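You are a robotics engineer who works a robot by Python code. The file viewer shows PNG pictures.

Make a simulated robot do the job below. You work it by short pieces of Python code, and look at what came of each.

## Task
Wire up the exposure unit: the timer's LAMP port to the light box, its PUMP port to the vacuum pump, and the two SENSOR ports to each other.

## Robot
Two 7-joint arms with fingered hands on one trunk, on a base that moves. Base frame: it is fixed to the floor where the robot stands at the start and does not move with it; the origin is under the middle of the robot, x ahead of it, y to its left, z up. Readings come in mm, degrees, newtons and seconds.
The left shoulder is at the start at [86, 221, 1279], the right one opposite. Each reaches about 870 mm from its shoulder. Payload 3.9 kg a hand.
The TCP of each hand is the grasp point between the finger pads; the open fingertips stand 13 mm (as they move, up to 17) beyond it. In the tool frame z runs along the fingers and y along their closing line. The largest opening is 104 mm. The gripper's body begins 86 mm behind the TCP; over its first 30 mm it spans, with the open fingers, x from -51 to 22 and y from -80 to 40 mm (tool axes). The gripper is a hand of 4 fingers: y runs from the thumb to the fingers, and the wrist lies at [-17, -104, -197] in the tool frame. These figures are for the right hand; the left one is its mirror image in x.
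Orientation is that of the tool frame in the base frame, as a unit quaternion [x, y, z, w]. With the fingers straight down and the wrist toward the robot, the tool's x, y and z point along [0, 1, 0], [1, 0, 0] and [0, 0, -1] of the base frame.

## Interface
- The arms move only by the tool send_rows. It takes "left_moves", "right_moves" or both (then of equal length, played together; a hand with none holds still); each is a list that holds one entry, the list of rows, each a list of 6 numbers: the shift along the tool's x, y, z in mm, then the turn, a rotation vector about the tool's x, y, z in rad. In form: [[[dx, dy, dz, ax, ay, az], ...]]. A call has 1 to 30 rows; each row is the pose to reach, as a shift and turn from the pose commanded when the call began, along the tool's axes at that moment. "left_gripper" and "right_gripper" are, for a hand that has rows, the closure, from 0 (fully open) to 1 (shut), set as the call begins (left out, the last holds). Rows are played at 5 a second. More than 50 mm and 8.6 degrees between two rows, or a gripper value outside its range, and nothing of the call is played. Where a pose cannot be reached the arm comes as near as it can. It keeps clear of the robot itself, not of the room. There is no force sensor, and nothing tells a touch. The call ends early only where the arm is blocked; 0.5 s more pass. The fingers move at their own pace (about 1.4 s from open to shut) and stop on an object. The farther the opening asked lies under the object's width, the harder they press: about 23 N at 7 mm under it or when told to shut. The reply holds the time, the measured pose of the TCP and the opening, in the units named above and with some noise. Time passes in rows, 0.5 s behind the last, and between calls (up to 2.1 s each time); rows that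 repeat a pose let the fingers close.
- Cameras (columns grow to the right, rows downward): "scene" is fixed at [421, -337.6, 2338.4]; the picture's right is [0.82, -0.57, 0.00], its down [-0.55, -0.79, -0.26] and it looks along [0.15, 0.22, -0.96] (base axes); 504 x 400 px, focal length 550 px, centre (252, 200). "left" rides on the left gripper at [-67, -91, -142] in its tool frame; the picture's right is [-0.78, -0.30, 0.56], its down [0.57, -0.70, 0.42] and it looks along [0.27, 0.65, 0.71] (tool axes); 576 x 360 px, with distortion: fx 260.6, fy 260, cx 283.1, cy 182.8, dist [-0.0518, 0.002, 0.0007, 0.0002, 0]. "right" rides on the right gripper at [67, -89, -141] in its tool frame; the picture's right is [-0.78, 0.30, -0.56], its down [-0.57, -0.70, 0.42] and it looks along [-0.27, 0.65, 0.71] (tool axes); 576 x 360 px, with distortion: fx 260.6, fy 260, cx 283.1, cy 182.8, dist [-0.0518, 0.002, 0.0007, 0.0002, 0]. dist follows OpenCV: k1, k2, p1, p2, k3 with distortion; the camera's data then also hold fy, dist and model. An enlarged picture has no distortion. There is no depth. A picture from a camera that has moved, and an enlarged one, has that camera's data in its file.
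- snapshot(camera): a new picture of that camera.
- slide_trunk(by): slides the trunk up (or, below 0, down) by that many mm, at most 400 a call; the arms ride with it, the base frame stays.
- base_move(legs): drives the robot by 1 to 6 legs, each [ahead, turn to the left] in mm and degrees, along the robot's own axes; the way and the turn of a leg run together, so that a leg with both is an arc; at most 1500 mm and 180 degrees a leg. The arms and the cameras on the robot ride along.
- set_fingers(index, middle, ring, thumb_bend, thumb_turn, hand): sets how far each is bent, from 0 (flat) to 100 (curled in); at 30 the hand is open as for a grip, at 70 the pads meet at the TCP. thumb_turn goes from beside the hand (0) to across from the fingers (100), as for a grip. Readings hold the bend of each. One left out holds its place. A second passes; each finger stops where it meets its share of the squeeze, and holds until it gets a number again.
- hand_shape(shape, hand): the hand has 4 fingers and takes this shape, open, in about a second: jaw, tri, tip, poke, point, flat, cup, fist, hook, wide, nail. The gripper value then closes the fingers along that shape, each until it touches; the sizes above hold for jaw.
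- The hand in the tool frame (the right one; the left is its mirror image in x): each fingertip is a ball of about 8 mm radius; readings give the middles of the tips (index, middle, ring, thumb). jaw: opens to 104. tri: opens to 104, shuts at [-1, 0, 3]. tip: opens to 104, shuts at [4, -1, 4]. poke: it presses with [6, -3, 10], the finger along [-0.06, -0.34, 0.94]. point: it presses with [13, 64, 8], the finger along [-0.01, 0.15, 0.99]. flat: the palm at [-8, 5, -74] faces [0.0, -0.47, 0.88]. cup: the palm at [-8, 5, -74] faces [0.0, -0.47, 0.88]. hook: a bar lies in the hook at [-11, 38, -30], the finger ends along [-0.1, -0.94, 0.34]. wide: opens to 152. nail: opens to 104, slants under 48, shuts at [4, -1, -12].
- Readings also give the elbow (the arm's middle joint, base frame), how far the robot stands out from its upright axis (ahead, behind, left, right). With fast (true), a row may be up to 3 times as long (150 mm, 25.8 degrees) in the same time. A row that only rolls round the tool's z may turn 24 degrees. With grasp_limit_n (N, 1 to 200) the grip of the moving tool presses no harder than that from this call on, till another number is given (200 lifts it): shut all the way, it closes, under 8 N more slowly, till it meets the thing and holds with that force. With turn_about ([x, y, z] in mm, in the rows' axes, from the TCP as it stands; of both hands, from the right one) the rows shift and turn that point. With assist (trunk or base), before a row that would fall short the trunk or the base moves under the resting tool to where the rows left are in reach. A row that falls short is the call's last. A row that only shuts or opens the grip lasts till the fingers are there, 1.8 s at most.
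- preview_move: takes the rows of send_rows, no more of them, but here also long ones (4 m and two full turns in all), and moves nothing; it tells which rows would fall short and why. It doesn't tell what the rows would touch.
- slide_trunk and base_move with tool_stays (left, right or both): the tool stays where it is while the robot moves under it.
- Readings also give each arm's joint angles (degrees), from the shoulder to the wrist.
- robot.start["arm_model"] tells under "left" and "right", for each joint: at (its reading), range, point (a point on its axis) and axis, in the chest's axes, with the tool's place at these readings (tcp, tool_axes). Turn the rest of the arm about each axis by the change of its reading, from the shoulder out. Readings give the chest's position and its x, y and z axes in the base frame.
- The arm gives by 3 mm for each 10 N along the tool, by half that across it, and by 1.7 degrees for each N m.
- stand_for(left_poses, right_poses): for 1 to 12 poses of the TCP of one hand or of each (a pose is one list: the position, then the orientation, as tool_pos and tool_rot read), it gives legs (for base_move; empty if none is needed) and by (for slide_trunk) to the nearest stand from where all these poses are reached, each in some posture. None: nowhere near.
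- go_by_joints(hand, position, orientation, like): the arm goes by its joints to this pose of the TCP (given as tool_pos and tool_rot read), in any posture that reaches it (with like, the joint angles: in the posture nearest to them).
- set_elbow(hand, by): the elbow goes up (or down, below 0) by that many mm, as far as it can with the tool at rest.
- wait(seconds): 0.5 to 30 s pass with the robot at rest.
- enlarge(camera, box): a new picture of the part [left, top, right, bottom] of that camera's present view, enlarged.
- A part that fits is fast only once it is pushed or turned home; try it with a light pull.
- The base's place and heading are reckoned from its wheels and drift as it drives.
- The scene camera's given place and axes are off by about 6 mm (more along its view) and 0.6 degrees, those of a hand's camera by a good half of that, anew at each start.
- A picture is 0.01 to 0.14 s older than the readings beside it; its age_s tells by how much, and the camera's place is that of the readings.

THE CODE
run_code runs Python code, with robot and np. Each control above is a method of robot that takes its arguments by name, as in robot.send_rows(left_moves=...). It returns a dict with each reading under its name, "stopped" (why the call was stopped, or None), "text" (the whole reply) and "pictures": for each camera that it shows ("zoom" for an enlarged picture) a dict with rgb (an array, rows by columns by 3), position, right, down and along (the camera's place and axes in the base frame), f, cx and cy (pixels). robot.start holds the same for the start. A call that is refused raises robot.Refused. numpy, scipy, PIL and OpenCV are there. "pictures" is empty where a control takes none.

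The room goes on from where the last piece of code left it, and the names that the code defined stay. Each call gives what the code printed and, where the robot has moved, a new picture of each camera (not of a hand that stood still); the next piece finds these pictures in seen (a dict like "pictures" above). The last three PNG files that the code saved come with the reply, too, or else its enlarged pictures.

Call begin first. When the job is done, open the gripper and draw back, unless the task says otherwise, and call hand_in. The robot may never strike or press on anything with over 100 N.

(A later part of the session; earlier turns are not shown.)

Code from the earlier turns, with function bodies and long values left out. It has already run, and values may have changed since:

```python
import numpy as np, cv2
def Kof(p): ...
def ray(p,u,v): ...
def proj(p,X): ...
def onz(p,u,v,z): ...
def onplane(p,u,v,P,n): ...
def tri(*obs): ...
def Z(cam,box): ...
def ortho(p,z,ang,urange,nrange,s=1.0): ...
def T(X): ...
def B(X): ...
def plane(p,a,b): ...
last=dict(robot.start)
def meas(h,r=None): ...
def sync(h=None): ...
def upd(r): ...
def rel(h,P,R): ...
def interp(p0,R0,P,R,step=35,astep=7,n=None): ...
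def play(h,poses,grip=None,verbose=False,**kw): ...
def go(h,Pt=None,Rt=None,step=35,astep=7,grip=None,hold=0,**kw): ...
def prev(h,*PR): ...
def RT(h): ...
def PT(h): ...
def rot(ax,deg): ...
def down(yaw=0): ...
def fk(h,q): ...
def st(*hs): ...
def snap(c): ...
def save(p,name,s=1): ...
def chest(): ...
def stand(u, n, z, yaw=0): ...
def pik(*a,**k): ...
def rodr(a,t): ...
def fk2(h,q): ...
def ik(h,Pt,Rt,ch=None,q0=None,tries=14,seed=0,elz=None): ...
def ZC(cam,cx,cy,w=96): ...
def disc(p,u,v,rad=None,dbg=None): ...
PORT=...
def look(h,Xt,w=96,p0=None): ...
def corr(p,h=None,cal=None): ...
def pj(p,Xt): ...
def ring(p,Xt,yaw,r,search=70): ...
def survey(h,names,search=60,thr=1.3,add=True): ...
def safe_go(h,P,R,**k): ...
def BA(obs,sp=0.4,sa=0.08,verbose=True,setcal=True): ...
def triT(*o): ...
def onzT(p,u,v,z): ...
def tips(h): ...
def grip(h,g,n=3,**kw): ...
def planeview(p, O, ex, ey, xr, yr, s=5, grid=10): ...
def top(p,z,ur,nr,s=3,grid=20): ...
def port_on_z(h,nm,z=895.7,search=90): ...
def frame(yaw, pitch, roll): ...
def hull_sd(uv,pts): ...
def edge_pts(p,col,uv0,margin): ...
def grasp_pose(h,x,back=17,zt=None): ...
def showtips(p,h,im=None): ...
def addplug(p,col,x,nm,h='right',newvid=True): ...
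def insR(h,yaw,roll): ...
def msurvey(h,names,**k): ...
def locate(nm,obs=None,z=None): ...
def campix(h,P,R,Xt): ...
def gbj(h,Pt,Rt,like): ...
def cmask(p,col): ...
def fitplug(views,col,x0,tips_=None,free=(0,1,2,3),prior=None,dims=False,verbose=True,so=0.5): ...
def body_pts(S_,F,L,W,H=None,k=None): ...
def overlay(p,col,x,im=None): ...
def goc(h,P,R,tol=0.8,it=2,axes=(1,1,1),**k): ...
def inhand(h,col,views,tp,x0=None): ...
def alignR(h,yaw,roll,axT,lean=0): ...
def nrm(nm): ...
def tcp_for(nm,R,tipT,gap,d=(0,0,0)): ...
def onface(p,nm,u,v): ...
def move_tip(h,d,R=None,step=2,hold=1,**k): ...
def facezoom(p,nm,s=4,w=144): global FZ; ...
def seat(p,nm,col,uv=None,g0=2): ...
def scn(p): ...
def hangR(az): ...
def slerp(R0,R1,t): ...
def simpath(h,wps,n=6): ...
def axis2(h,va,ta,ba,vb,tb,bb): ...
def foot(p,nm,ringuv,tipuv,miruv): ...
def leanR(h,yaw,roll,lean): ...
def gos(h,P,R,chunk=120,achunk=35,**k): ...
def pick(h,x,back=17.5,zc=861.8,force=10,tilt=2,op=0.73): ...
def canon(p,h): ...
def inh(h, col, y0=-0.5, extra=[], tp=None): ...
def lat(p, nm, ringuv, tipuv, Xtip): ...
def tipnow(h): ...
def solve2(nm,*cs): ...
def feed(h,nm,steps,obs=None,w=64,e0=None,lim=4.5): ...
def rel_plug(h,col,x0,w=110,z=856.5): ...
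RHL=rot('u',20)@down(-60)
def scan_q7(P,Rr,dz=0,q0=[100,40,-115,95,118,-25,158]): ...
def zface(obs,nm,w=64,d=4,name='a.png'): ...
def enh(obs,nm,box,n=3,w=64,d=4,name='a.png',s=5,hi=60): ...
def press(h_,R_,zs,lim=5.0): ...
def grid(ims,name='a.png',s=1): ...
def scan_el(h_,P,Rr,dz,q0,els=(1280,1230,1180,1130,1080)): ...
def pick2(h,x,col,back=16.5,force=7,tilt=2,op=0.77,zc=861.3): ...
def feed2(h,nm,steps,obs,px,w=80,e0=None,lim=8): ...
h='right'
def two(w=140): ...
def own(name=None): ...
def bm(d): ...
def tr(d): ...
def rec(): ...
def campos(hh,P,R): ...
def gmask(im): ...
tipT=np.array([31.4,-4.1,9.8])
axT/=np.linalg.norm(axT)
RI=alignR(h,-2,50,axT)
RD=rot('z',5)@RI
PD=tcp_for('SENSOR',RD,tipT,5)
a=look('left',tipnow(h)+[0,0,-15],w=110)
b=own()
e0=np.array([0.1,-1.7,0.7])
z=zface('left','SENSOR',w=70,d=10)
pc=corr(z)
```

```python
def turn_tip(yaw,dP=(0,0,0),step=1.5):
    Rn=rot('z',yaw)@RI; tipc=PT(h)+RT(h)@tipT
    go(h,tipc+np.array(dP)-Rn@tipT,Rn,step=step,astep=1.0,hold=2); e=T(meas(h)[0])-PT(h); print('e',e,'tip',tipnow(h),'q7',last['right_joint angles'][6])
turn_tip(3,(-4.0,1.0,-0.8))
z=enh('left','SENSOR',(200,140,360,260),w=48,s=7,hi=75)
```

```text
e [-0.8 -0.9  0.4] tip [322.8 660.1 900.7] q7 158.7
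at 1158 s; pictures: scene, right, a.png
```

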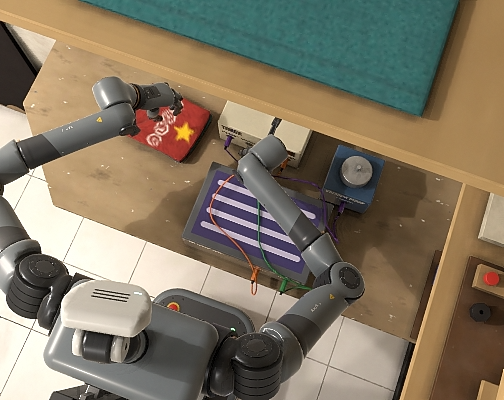

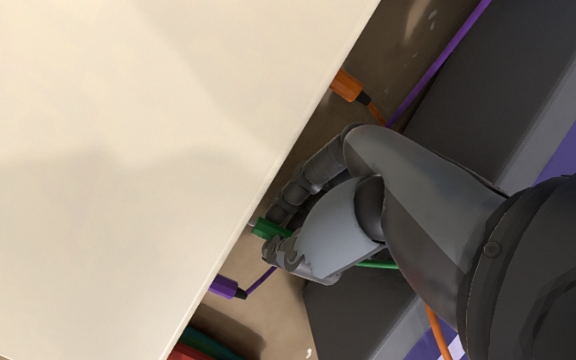

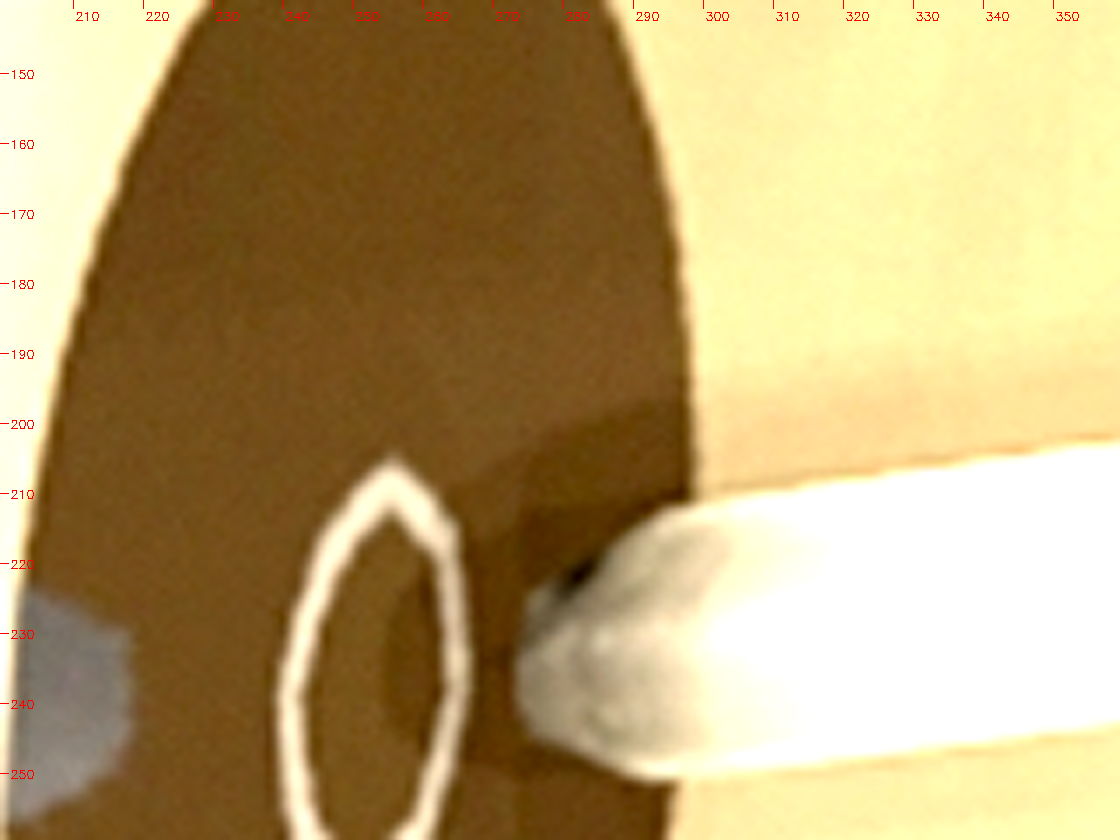

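```python
turn_tip(2,(0.7,1.3,-0.3))
z=enh('left','SENSOR',(190,170,350,290),w=48,s=7,hi=75)
```

```text
e [-0.7 -2.   1. ] tip [323.7 660.3 900.9] q7 159.7
at 1159 s; pictures: scene, a.png
```

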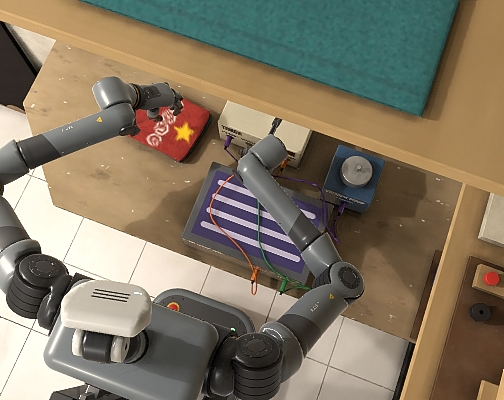

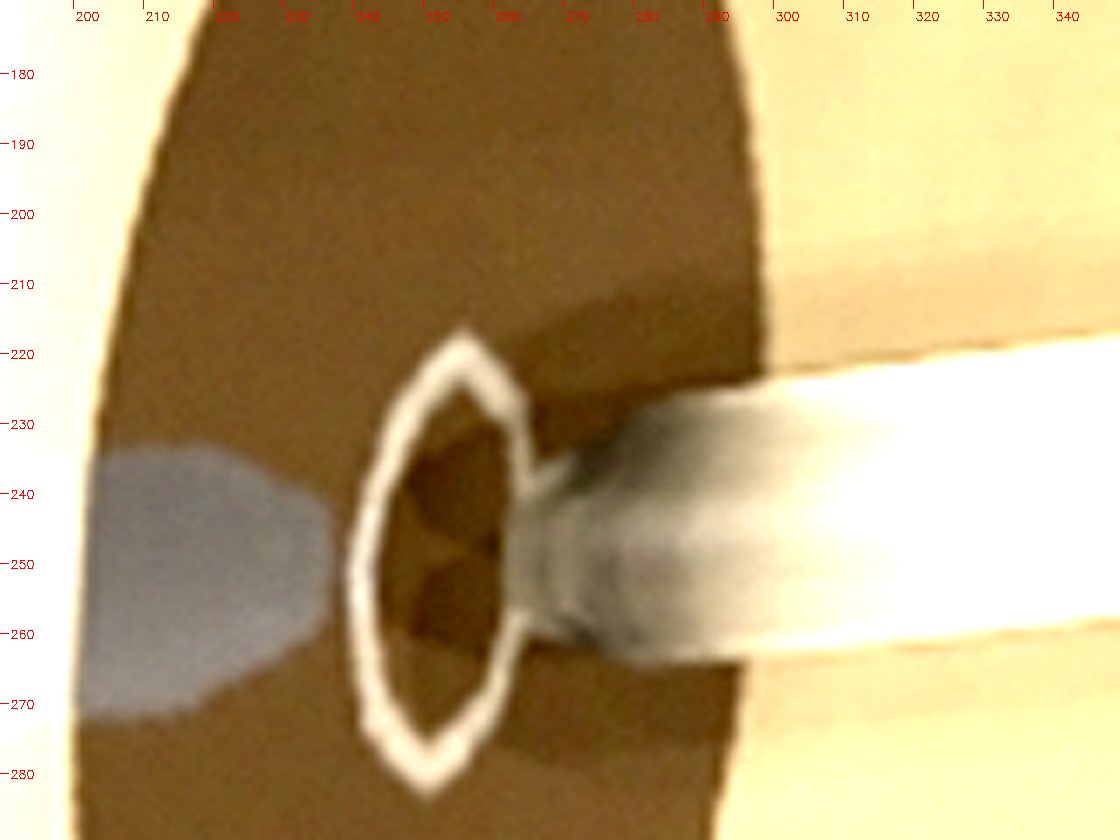

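```python
e0=np.array([-0.7,-1.5,0.7])
ims=feed(h,'SENSOR',[1.5,1.5,1.5,1.5],obs='left',w=64,e0=e0,lim=3.5)
while len(ims)<4: ims.append(ims[-1]*0)
save(np.vstack([np.hstack(ims[:2]),np.hstack(ims[2:4])]),'a.png')
```

```text
step 1.5 tcp [328.1 628.4 900.9] de [-0.  -1.  -1.3] along -1.0 w 
step 1.5 tcp [329.6 630.3 901.6] de [ 1.4 -0.6 -0.6] along -0.6 w 
step 1.5 tcp [328.6 630.7 901.7] de [ 0.3 -1.8 -0.5] along -1.8 w 
step 1.5 tcp [328.9 633.7 902.2] de [ 0.6 -0.3 -0. ] along -0.3 w
at 1161 s; pictures: scene, right, a.png
```

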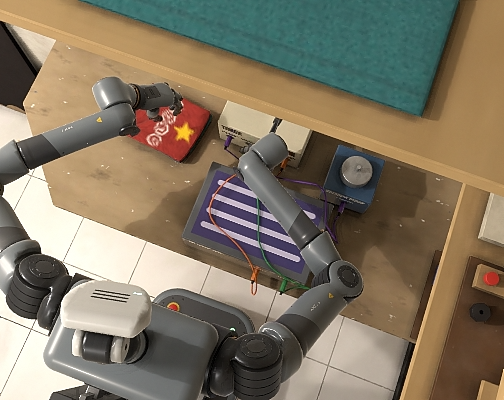

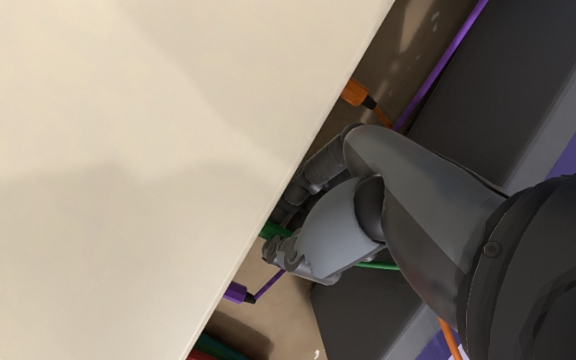

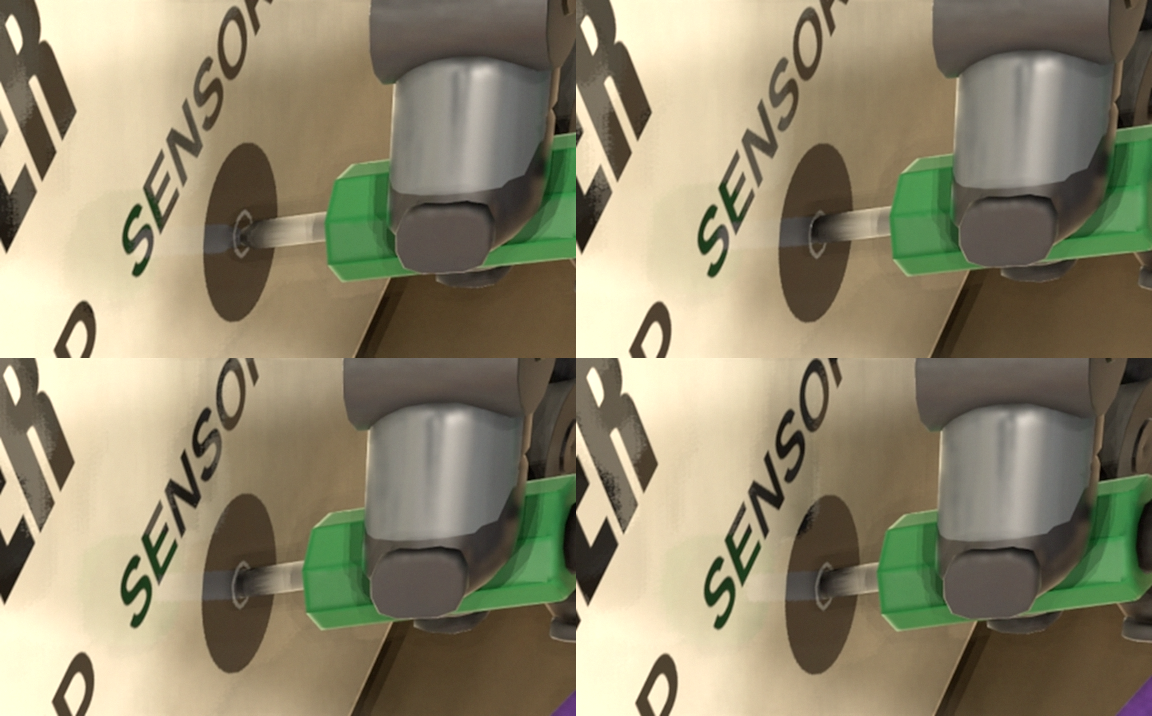

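```python
turn_tip(0.5,(0,0,0))
print(np.round(RHL,2).tolist())
grip('left',1.0,5,grasp_limit_n=20)
go('left',[120,660,1050],slerp(down(-38),RHL,0.5)); go('left',[285,738,1035],RHL); st('left')
press('left',RHL,(1005,996,992,989,986,983,980))
z=look('left',PORT['SENSOR']+[-3,-8,-5],w=90); save(z,'a.png',2)
```

```text
e [ 0.5 -1.5  0.5] tip [325.  666.8 900.3] q7 160.4
[[-0.5, 0.87, 0.0], [0.81, 0.47, 0.34], [0.3, 0.17, -0.94]]
left tcp [ 285.7  734.6 1034.9] err [ 0.7 -3.4 -0.1] aerr 0.4 w 0.1 elbow [ -32.2  358.3 1201.9] wrist [ 186.1  632.5 1207. ] q [60.5, 42.5, -59.6, 89.2, 61.7, -42.2, -8.3]
chest [ 325.1   32.8 1275.7] t 1167.2
[ 285.  738. 1005.] [-1.2 -3.1  1.6]
[285. 738. 996.] [-1.1 -3.3  0.1]
[285. 738. 992.] [-1.1 -3.3  0.6]
[285. 738. 989.] [-0.6 -3.4  0.2]
[285. 738. 986.] [-1.6 -3.8  2. ]
[285. 738. 983.] [-1.3 -3.8  4.9]
[285. 738. 980.] [-1.2 -3.7  7.8]
at 1173 s; pictures: scene, left, a.png
```

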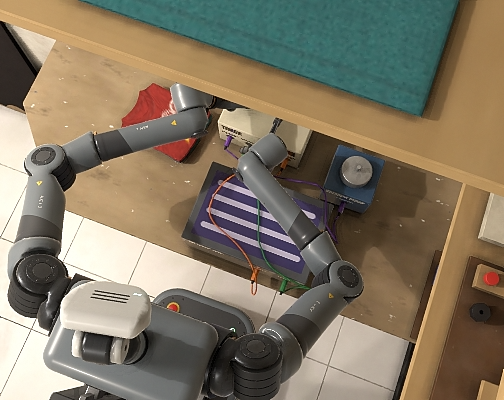

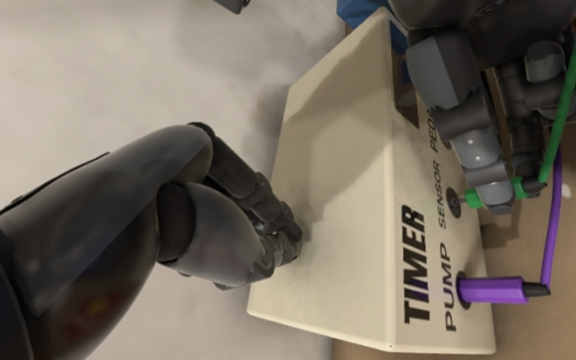

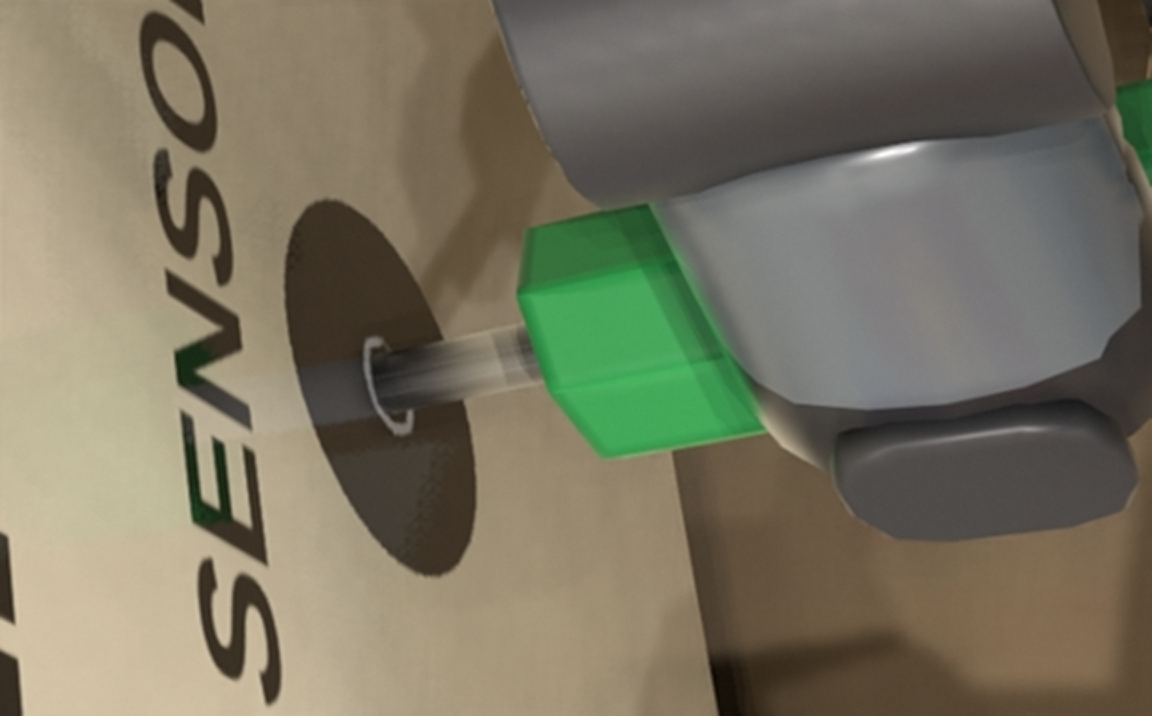

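```python
grip(h,1.0,3,grasp_limit_n=200); e0=np.array([0,-1.7,0.5])
ims=feed2(h,'SENSOR',[2,2,2,2],'left',(468,198),w=70,e0=e0,lim=7)
while len(ims)<4: ims.append(ims[-1]*0)
save(np.vstack([np.hstack(ims[:2]),np.hstack(ims[2:4])]),'a.png')
```

```text
step 2.0 tcp [328.4 634.  902.3] de [ 0.2 -1.6  0.3] along -1.6 w 5.4
step 2.0 tcp [327.7 636.  902.5] de [-0.6 -1.7  0.5] along -1.7 w 5.4
step 2.0 tcp [329.2 637.3 901.5] de [ 0.9 -2.4 -0.5] along -2.4 w 5.4
step 2.0 tcp [328.8 639.5 901.6] de [ 0.4 -2.2 -0.4] along -2.2 w 5.4
at 1177 s; pictures: scene, right, a.png
```

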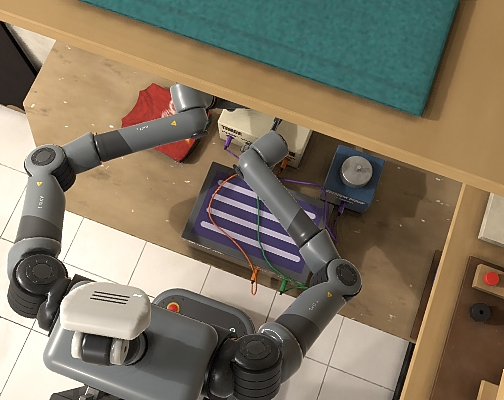

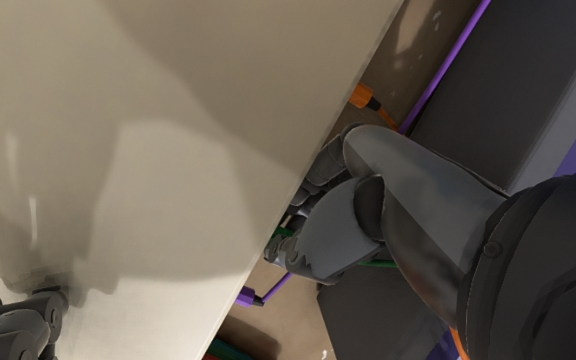

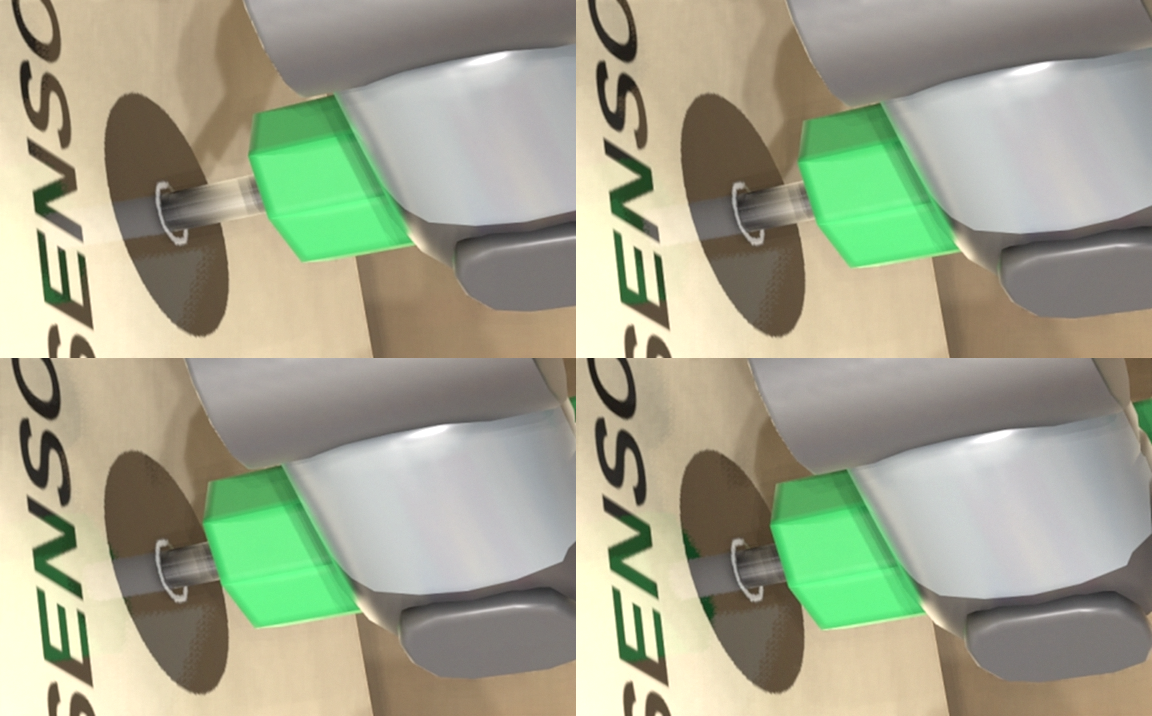

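```python
ims=feed2(h,'SENSOR',[2,2,2,1.5],'left',(468,198),w=70,e0=e0,lim=7)
while len(ims)<4: ims.append(ims[-1]*0)
save(np.vstack([np.hstack(ims[:2]),np.hstack(ims[2:4])]),'a.png')
```

```text
step 2.0 tcp [329.  639.1 901.5] de [ 0.5 -4.6 -0.5] along -4.5 w 5.4
step 2.0 tcp [328.3 639.8 901.2] de [-0.3 -5.8 -0.8] along -5.8 w 5.3
step 2.0 tcp [328.9 642.9 900.6] de [ 0.3 -4.8 -1.4] along -4.7 w 5.3
step 1.5 tcp [328.8 644.7 900.9] de [ 0.2 -4.5 -1.1] along -4.5 w 5.3
at 1180 s; pictures: scene, right, a.png
```

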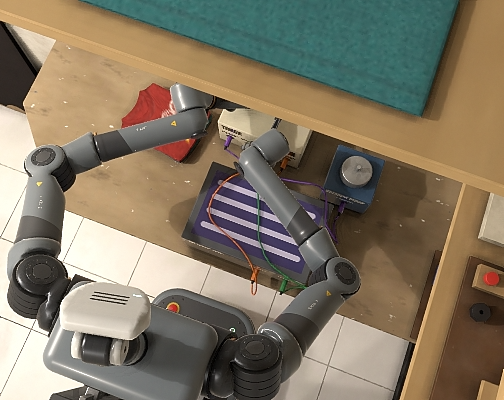

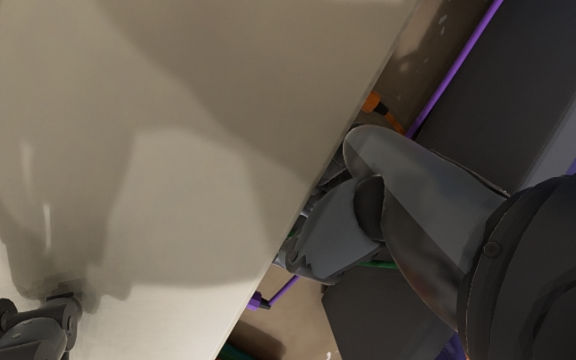

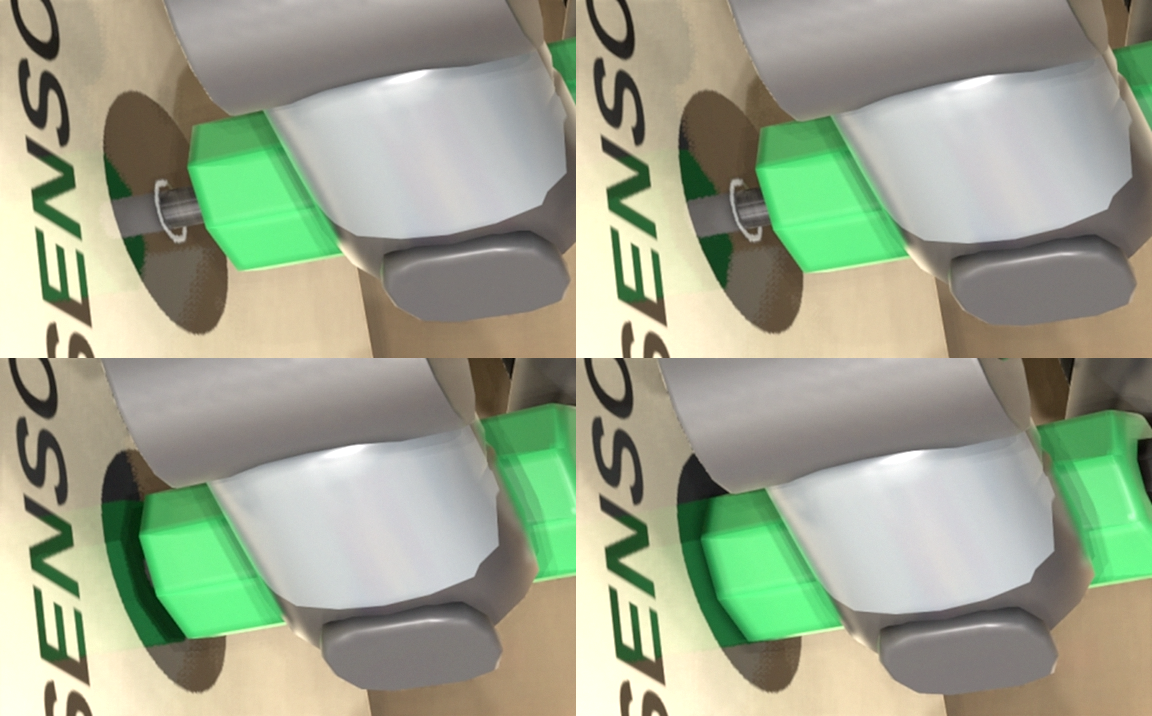

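```python
ims=feed2(h,'SENSOR',[1.5,-6,-2.5,2.5],'left',(468,198),w=70,e0=e0,lim=9)
while len(ims)<4: ims.append(ims[-1]*0)
save(np.vstack([np.hstack(ims[:2]),np.hstack(ims[2:4])]),'a.png')
```

```text
step 1.5 tcp [328.9 645.  900.8] de [ 0.2 -5.7 -1.2] along -5.7 w 5.3
step -6.0 tcp [328.6 643.1 900.8] de [ 0.1 -1.5 -1.2] along -1.5 w 5.3
step -2.5 tcp [328.4 642.6 901.5] de [-0.1  0.4 -0.5] along 0.4 w 5.1
step 2.5 tcp [328.3 643.1 901.5] de [-0.2 -1.6 -0.5] along -1.6 w 5.1
at 1184 s; pictures: scene, a.png
```

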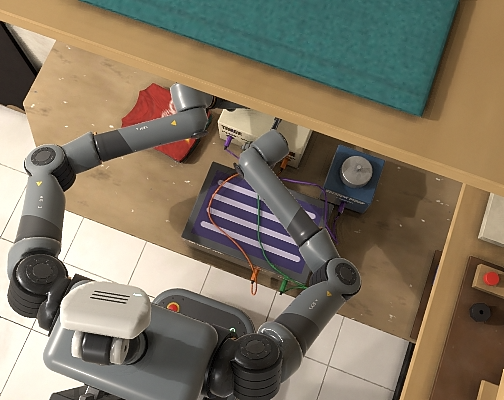

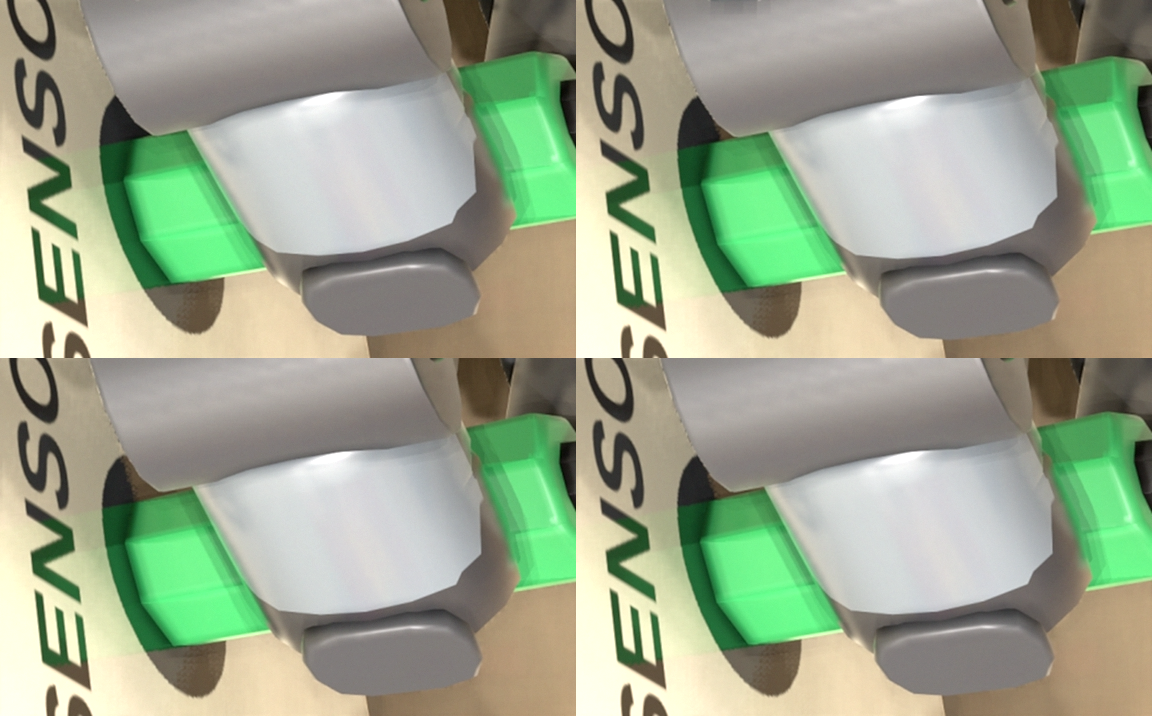

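```python
ims=feed2(h,'SENSOR',[-2.5,-1.8,3.0],'left',(468,198),w=70,e0=e0,lim=9)
while len(ims)<4: ims.append(ims[-1]*0)
save(np.vstack([np.hstack(ims[:2]),np.hstack(ims[2:4])]),'a.png')
```

```text
step -2.5 tcp [328.4 642.6 901.5] de [-0.   0.5 -0.5] along 0.5 w 5.1
step -1.8 tcp [328.4 642.3 901.4] de [ 0.   1.9 -0.6] along 1.9 w 5.1
step 3.0 tcp [328.2 642.9 901.2] de [-0.2 -0.5 -0.8] along -0.5 w 5.0
at 1186 s; pictures: scene, a.png
```

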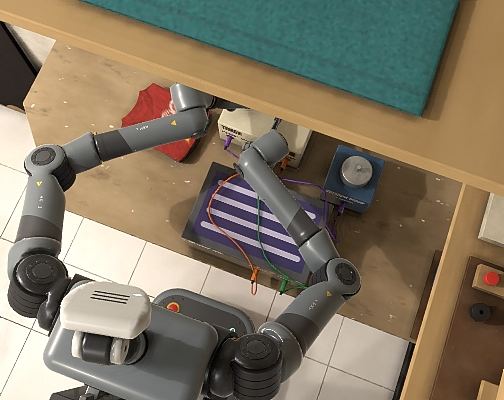

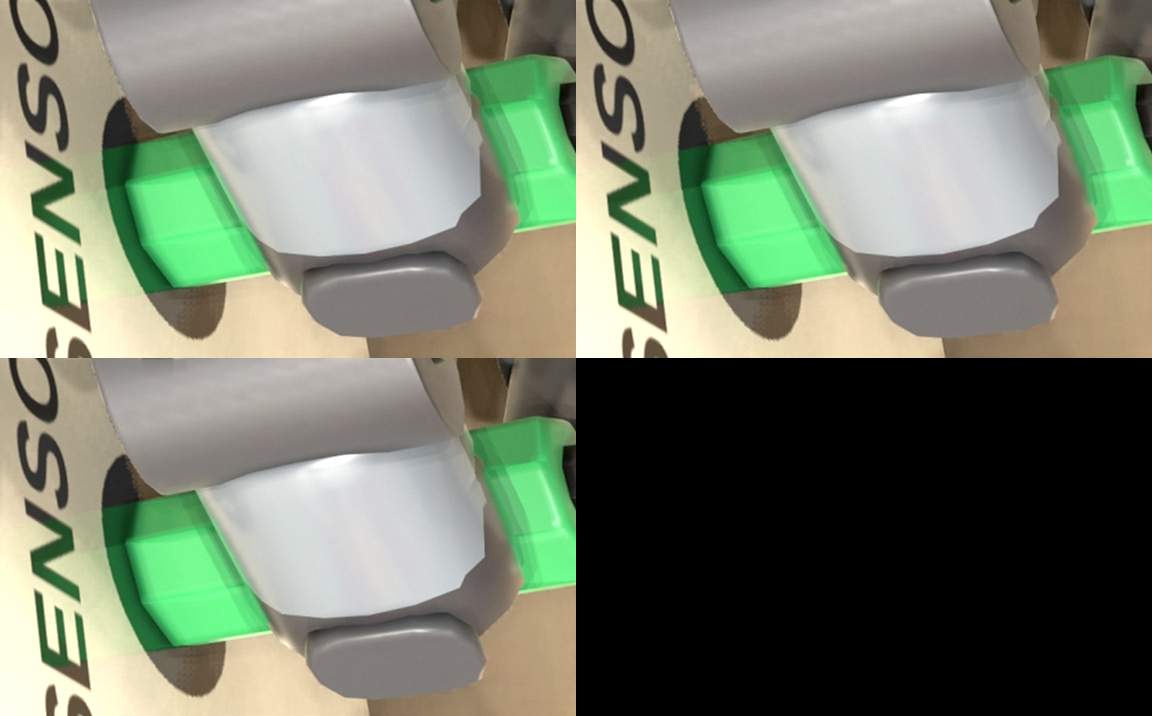

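```python
grip(h,0.76,5); tips(h)
zt=RT(h)@np.array([0,0,1.])
go(h,PT(h)-12*zt+[0,-1,0],RT(h),step=4); go(h,PT(h)-13*zt+[0,-2,0],RT(h),step=5,hold=1); print(T(meas(h)[0])-PT(h))
a1=ZC('left',490,200,160)
go(h,PT(h)+[0,0,30],RT(h),step=8,hold=1); print(T(meas(h)[0])-PT(h))
a2=ZC('left',490,200,160)
save(np.vstack([a1['rgb'],a2['rgb']]),'a.png',1); st(h)
```

```text
tri 25.0 [60.0, 60.0, 95.0, 60.0, 100.0] [[8.9, 20.9, 4.3], [-11.3, 21.1, 3.9], [-30.0, -7.1, -54.5], [0.0, -21.1, 2.9]]
[-0.1 -1.6  0.8]
[ 0.5 -2.5 -0.5]
right tcp [347.6 634.9 947. ] err [ 0.5 -2.5 -0.5] aerr 0.4 w 25.0 elbow [ 679.   345.1 1148.3] wrist [ 424.2  589.3 1153.8] q [48.5, 39.8, -54.3, 97.9, 63.7, -80.1, 161.1]
chest [ 325.6   30.6 1276.5] t 1191.2
at 1191 s; pictures: scene, right, a.png
```

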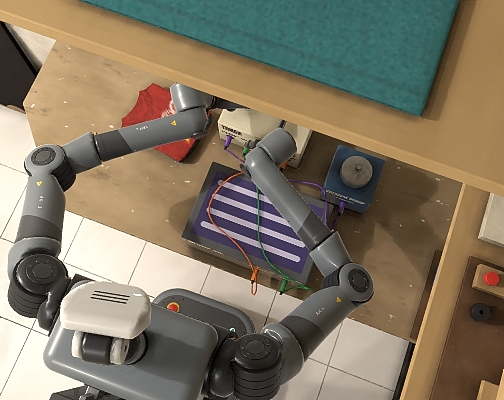

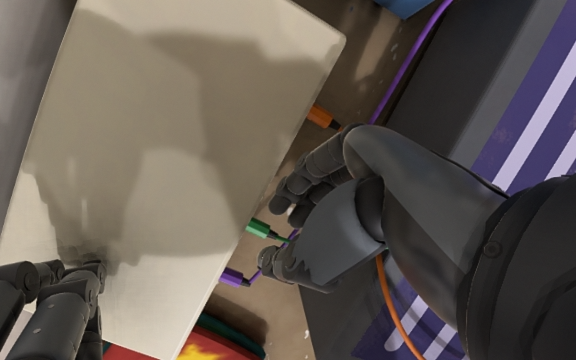

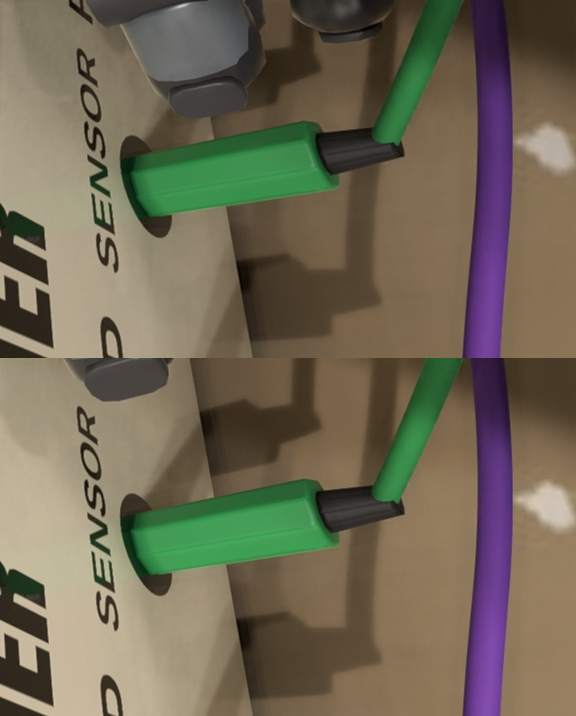

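```python
go(h,PT(h)+[0,-3,50],RT(h),step=12); go(h,PT(h)+[15,-5,70],rot('z',4)@RT(h),step=20); st(h)
a1=snap('left')
go('left',PT('left')+[0,0,14],RHL,step=3); go('left',PT('left')+[-10,-10,40],RHL,step=12,hold=1); st('left')
a2=snap('left'); save(np.vstack([a1['rgb'],a2['rgb']]),'a.png',2)
```

```text
right tcp [ 362.7  626.9 1068.3] err [ 0.6 -2.4  0.8] aerr 0.1 w 25.0 elbow [ 694.7  355.  1190.3] wrist [ 441.3  588.4 1273.4] q [54.9, 45.7, -45.3, 105.4, 74.9, -92.0, 160.2]
chest [ 325.6   31.7 1278.3] t 1193.9
left tcp [ 274.3  724.2 1035.4] err [-0.7 -3.8  1.4] aerr 0.3 w 0.1 elbow [ -50.3  350.4 1202.7] wrist [ 174.7  621.7 1207.2] q [59.1, 45.7, -59.5, 93.0, 61.3, -41.8, -7.2]
chest [ 326.2   33.  1275.7] t 1196.4
at 1196 s; pictures: scene, right, left, a.png
```

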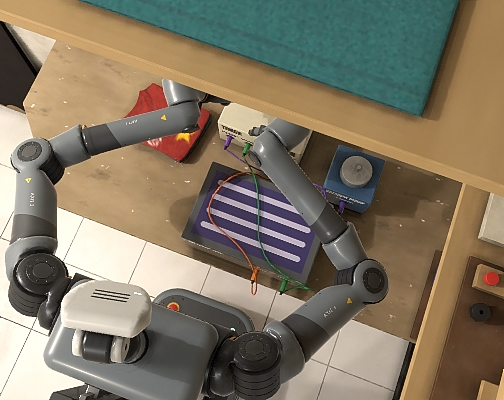

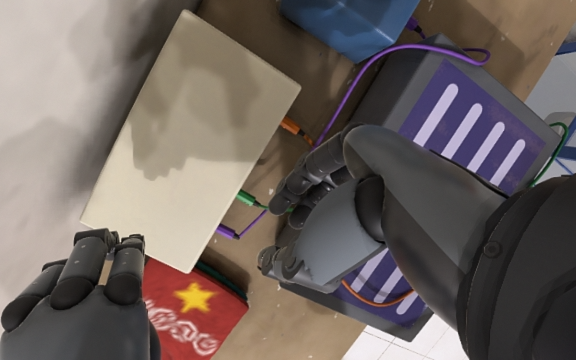

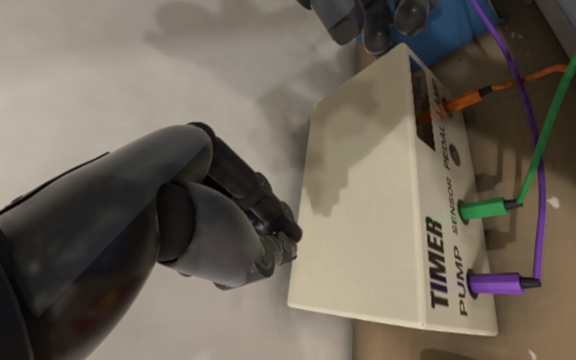

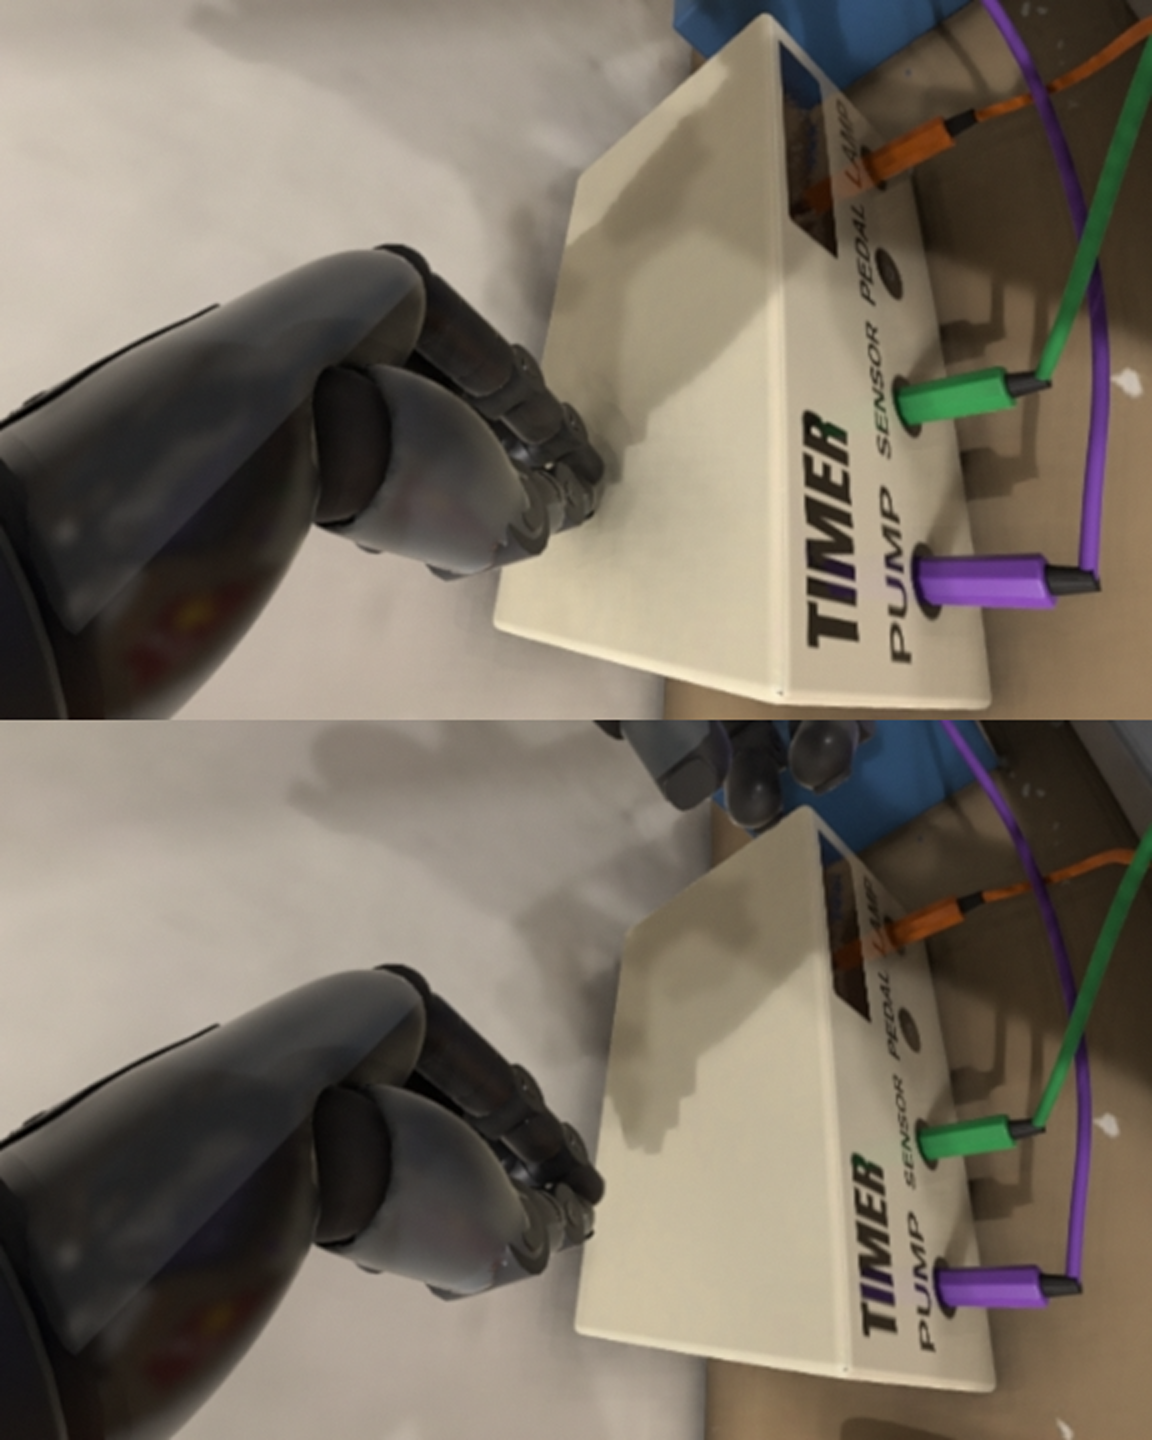

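```python
def br(z):
    im=z['rgb'].astype(np.float32); return np.clip((im/np.percentile(im,98))**0.85*255,0,255).astype(np.uint8)[:356]
ims=[br(ZC('left',x,y,w)) for x,y,w in [(480,283,64),(468,212,56),(452,106,48)]]
gos(h,[470,600,1090],alignR(h,0,40,axT),step=25)
zp=look('right',np.array([628,600,900.]),w=70); ims.append(br(zp))
save(np.vstack([np.hstack(ims[:2]),np.hstack(ims[2:4])]),'a.png')
```

```text
right tcp [ 472.5  598.3 1089.9] err [ 2.5 -1.7 -0.1] aerr 0.2 w 25.0 elbow [ 754.6  316.5 1221. ] wrist [ 514.3  556.8 1305.5] q [50.5, 61.0, -39.9, 116.3, 78.5, -99.5, 159.2]
chest [ 327.    33.4 1278.1] t 1198.4
at 1198 s; pictures: scene, right, a.png
```

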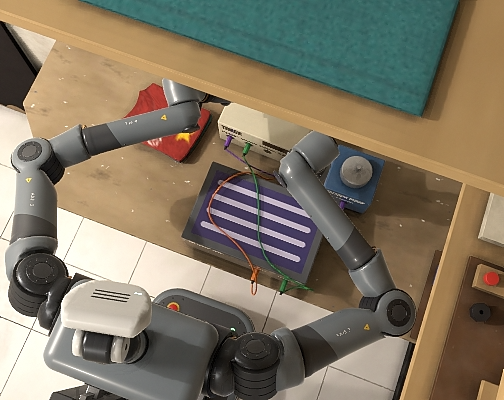

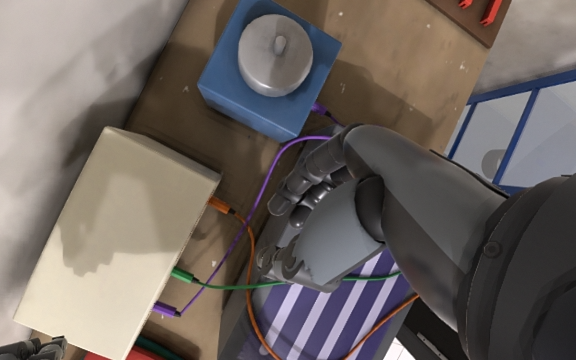

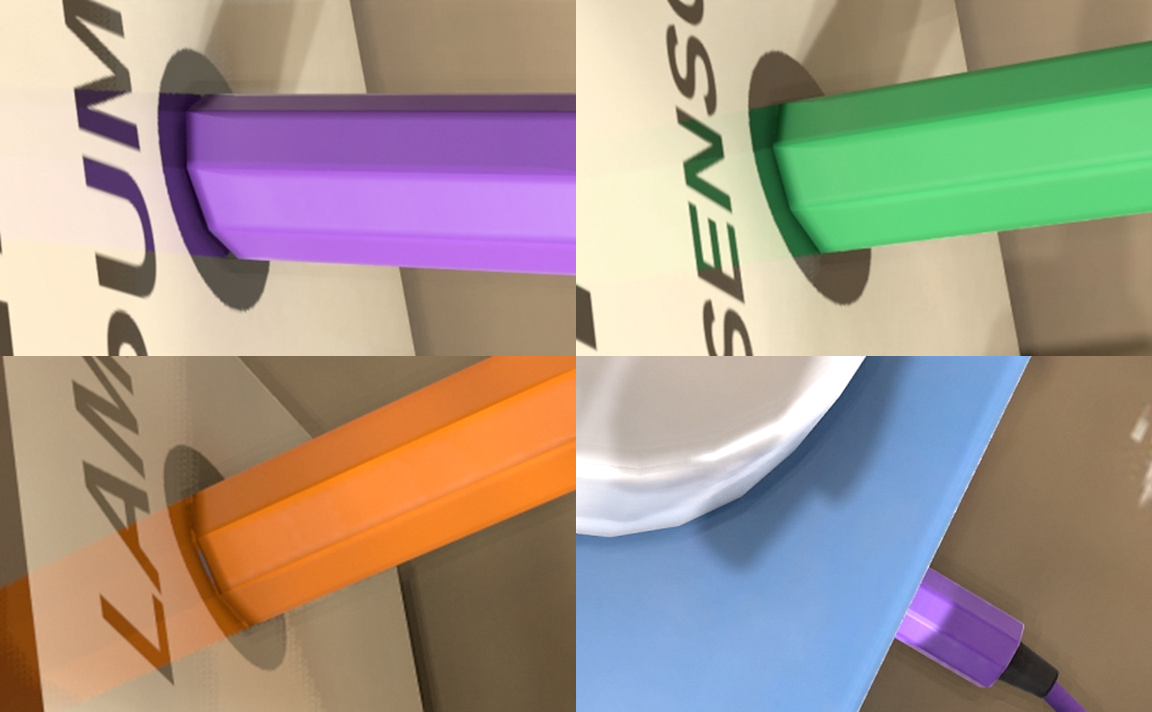

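```python
RV=insR(h,0,25)
off=RV@np.array([67,-89,-141.]); print(off)
Pv=np.array([430,648-off[1],1010]); print(Pv, campix(h,Pv,RV,np.array([438,659,899.])))
go('left',[150,680,1060],down(-50),grip=0.73)
gos(h,Pv+[0,0,40],RV,step=20); gos(h,Pv,RV,step=10,hold=2)
zs_=[look('right',np.array([440,657,900.]),w=48) for i in range(3)]
print(T(corr(zs_[0])['position']))
save(br(zs_[0]),'a.png',2)
```

```text
[-21.1  67.  165.4]
[ 430.  581. 1010.] (array([184., 176.]), array([ 408.,  648., 1176.]))
elbow [ 705.3  357.5 1236.7]
right tcp [ 431.4  579.  1049.1] err [ 1.4 -2.  -0.9] aerr 0.7 w 25.0 elbow [ 696.2  356.6 1192.1] wrist [ 417.9  561.4 1271.6] q [54.9, 46.0, -48.3, 111.0, 68.5, -114.9, 156.4]
chest [ 325.1   34.2 1277.5] t 1202.9
right tcp [ 430.9  579.  1009.6] err [ 0.9 -2.  -0.4] aerr 0.6 w 25.0 elbow [ 704.   354.7 1200.8] wrist [ 417.9  561.3 1232. ] q [56.9, 49.1, -57.2, 110.3, 69.2, -106.3, 157.6]
chest [ 325.2   33.9 1278. ] t 1204.3
[ 404.7  647.2 1183.2]
at 1204 s; pictures: scene, right, left, a.png
```

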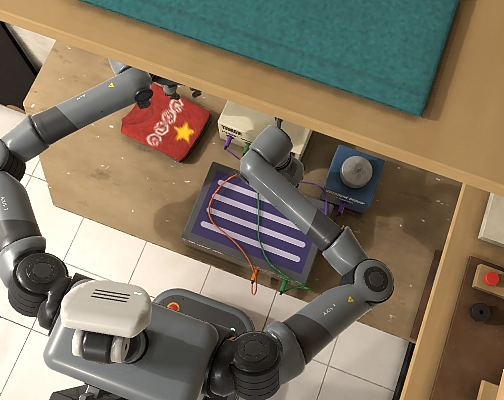

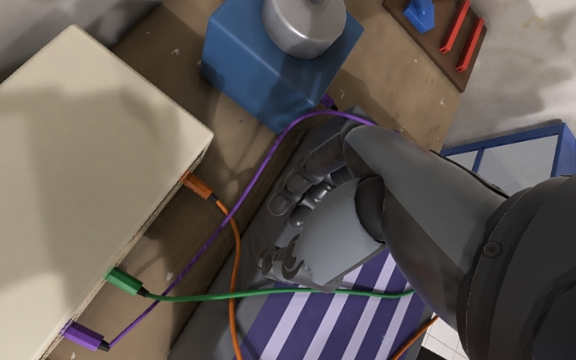

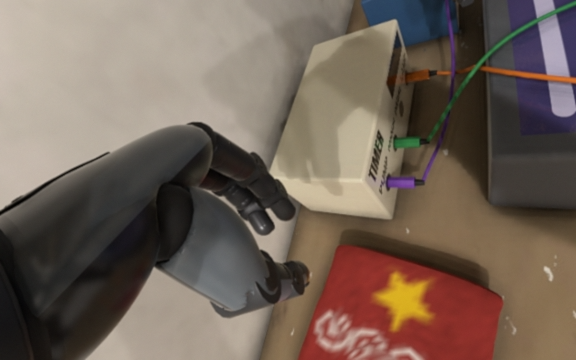

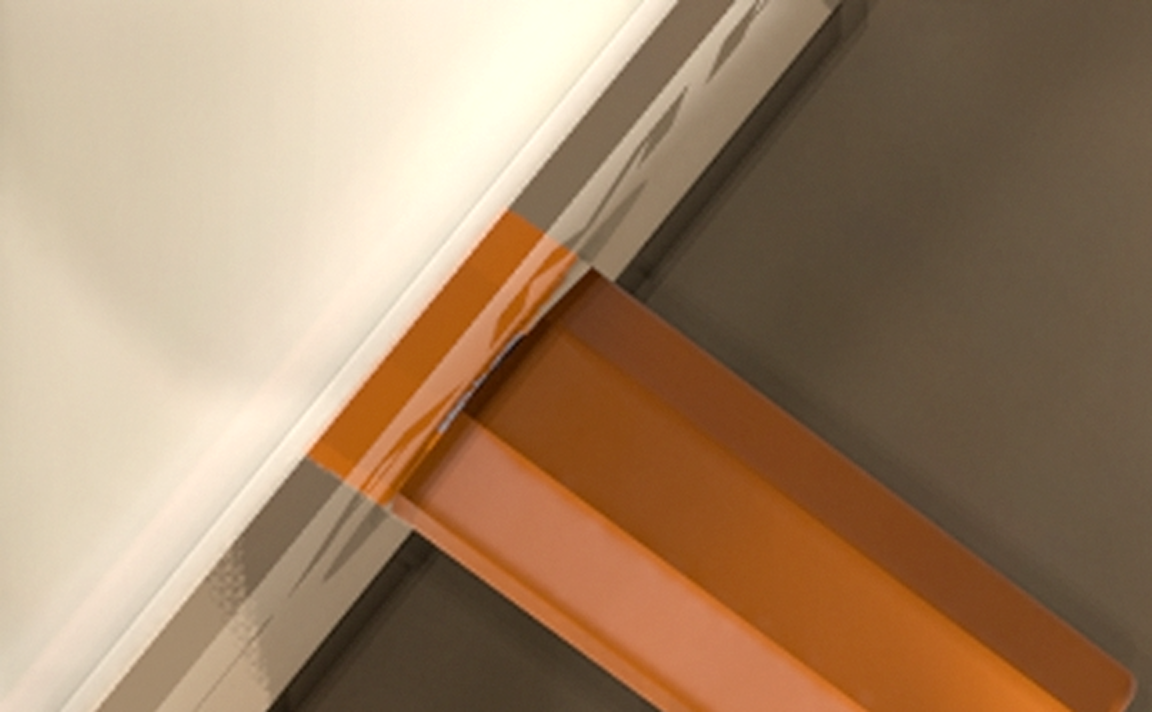

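```python
ims=[br(ZC('right',110,274,48)),br(ZC('right',68,330,48))]
save(np.hstack(ims),'a.png',1)
save(ims[0],'b.png',2)
```

```text
at 1204 s; pictures: a.png, b.png
```

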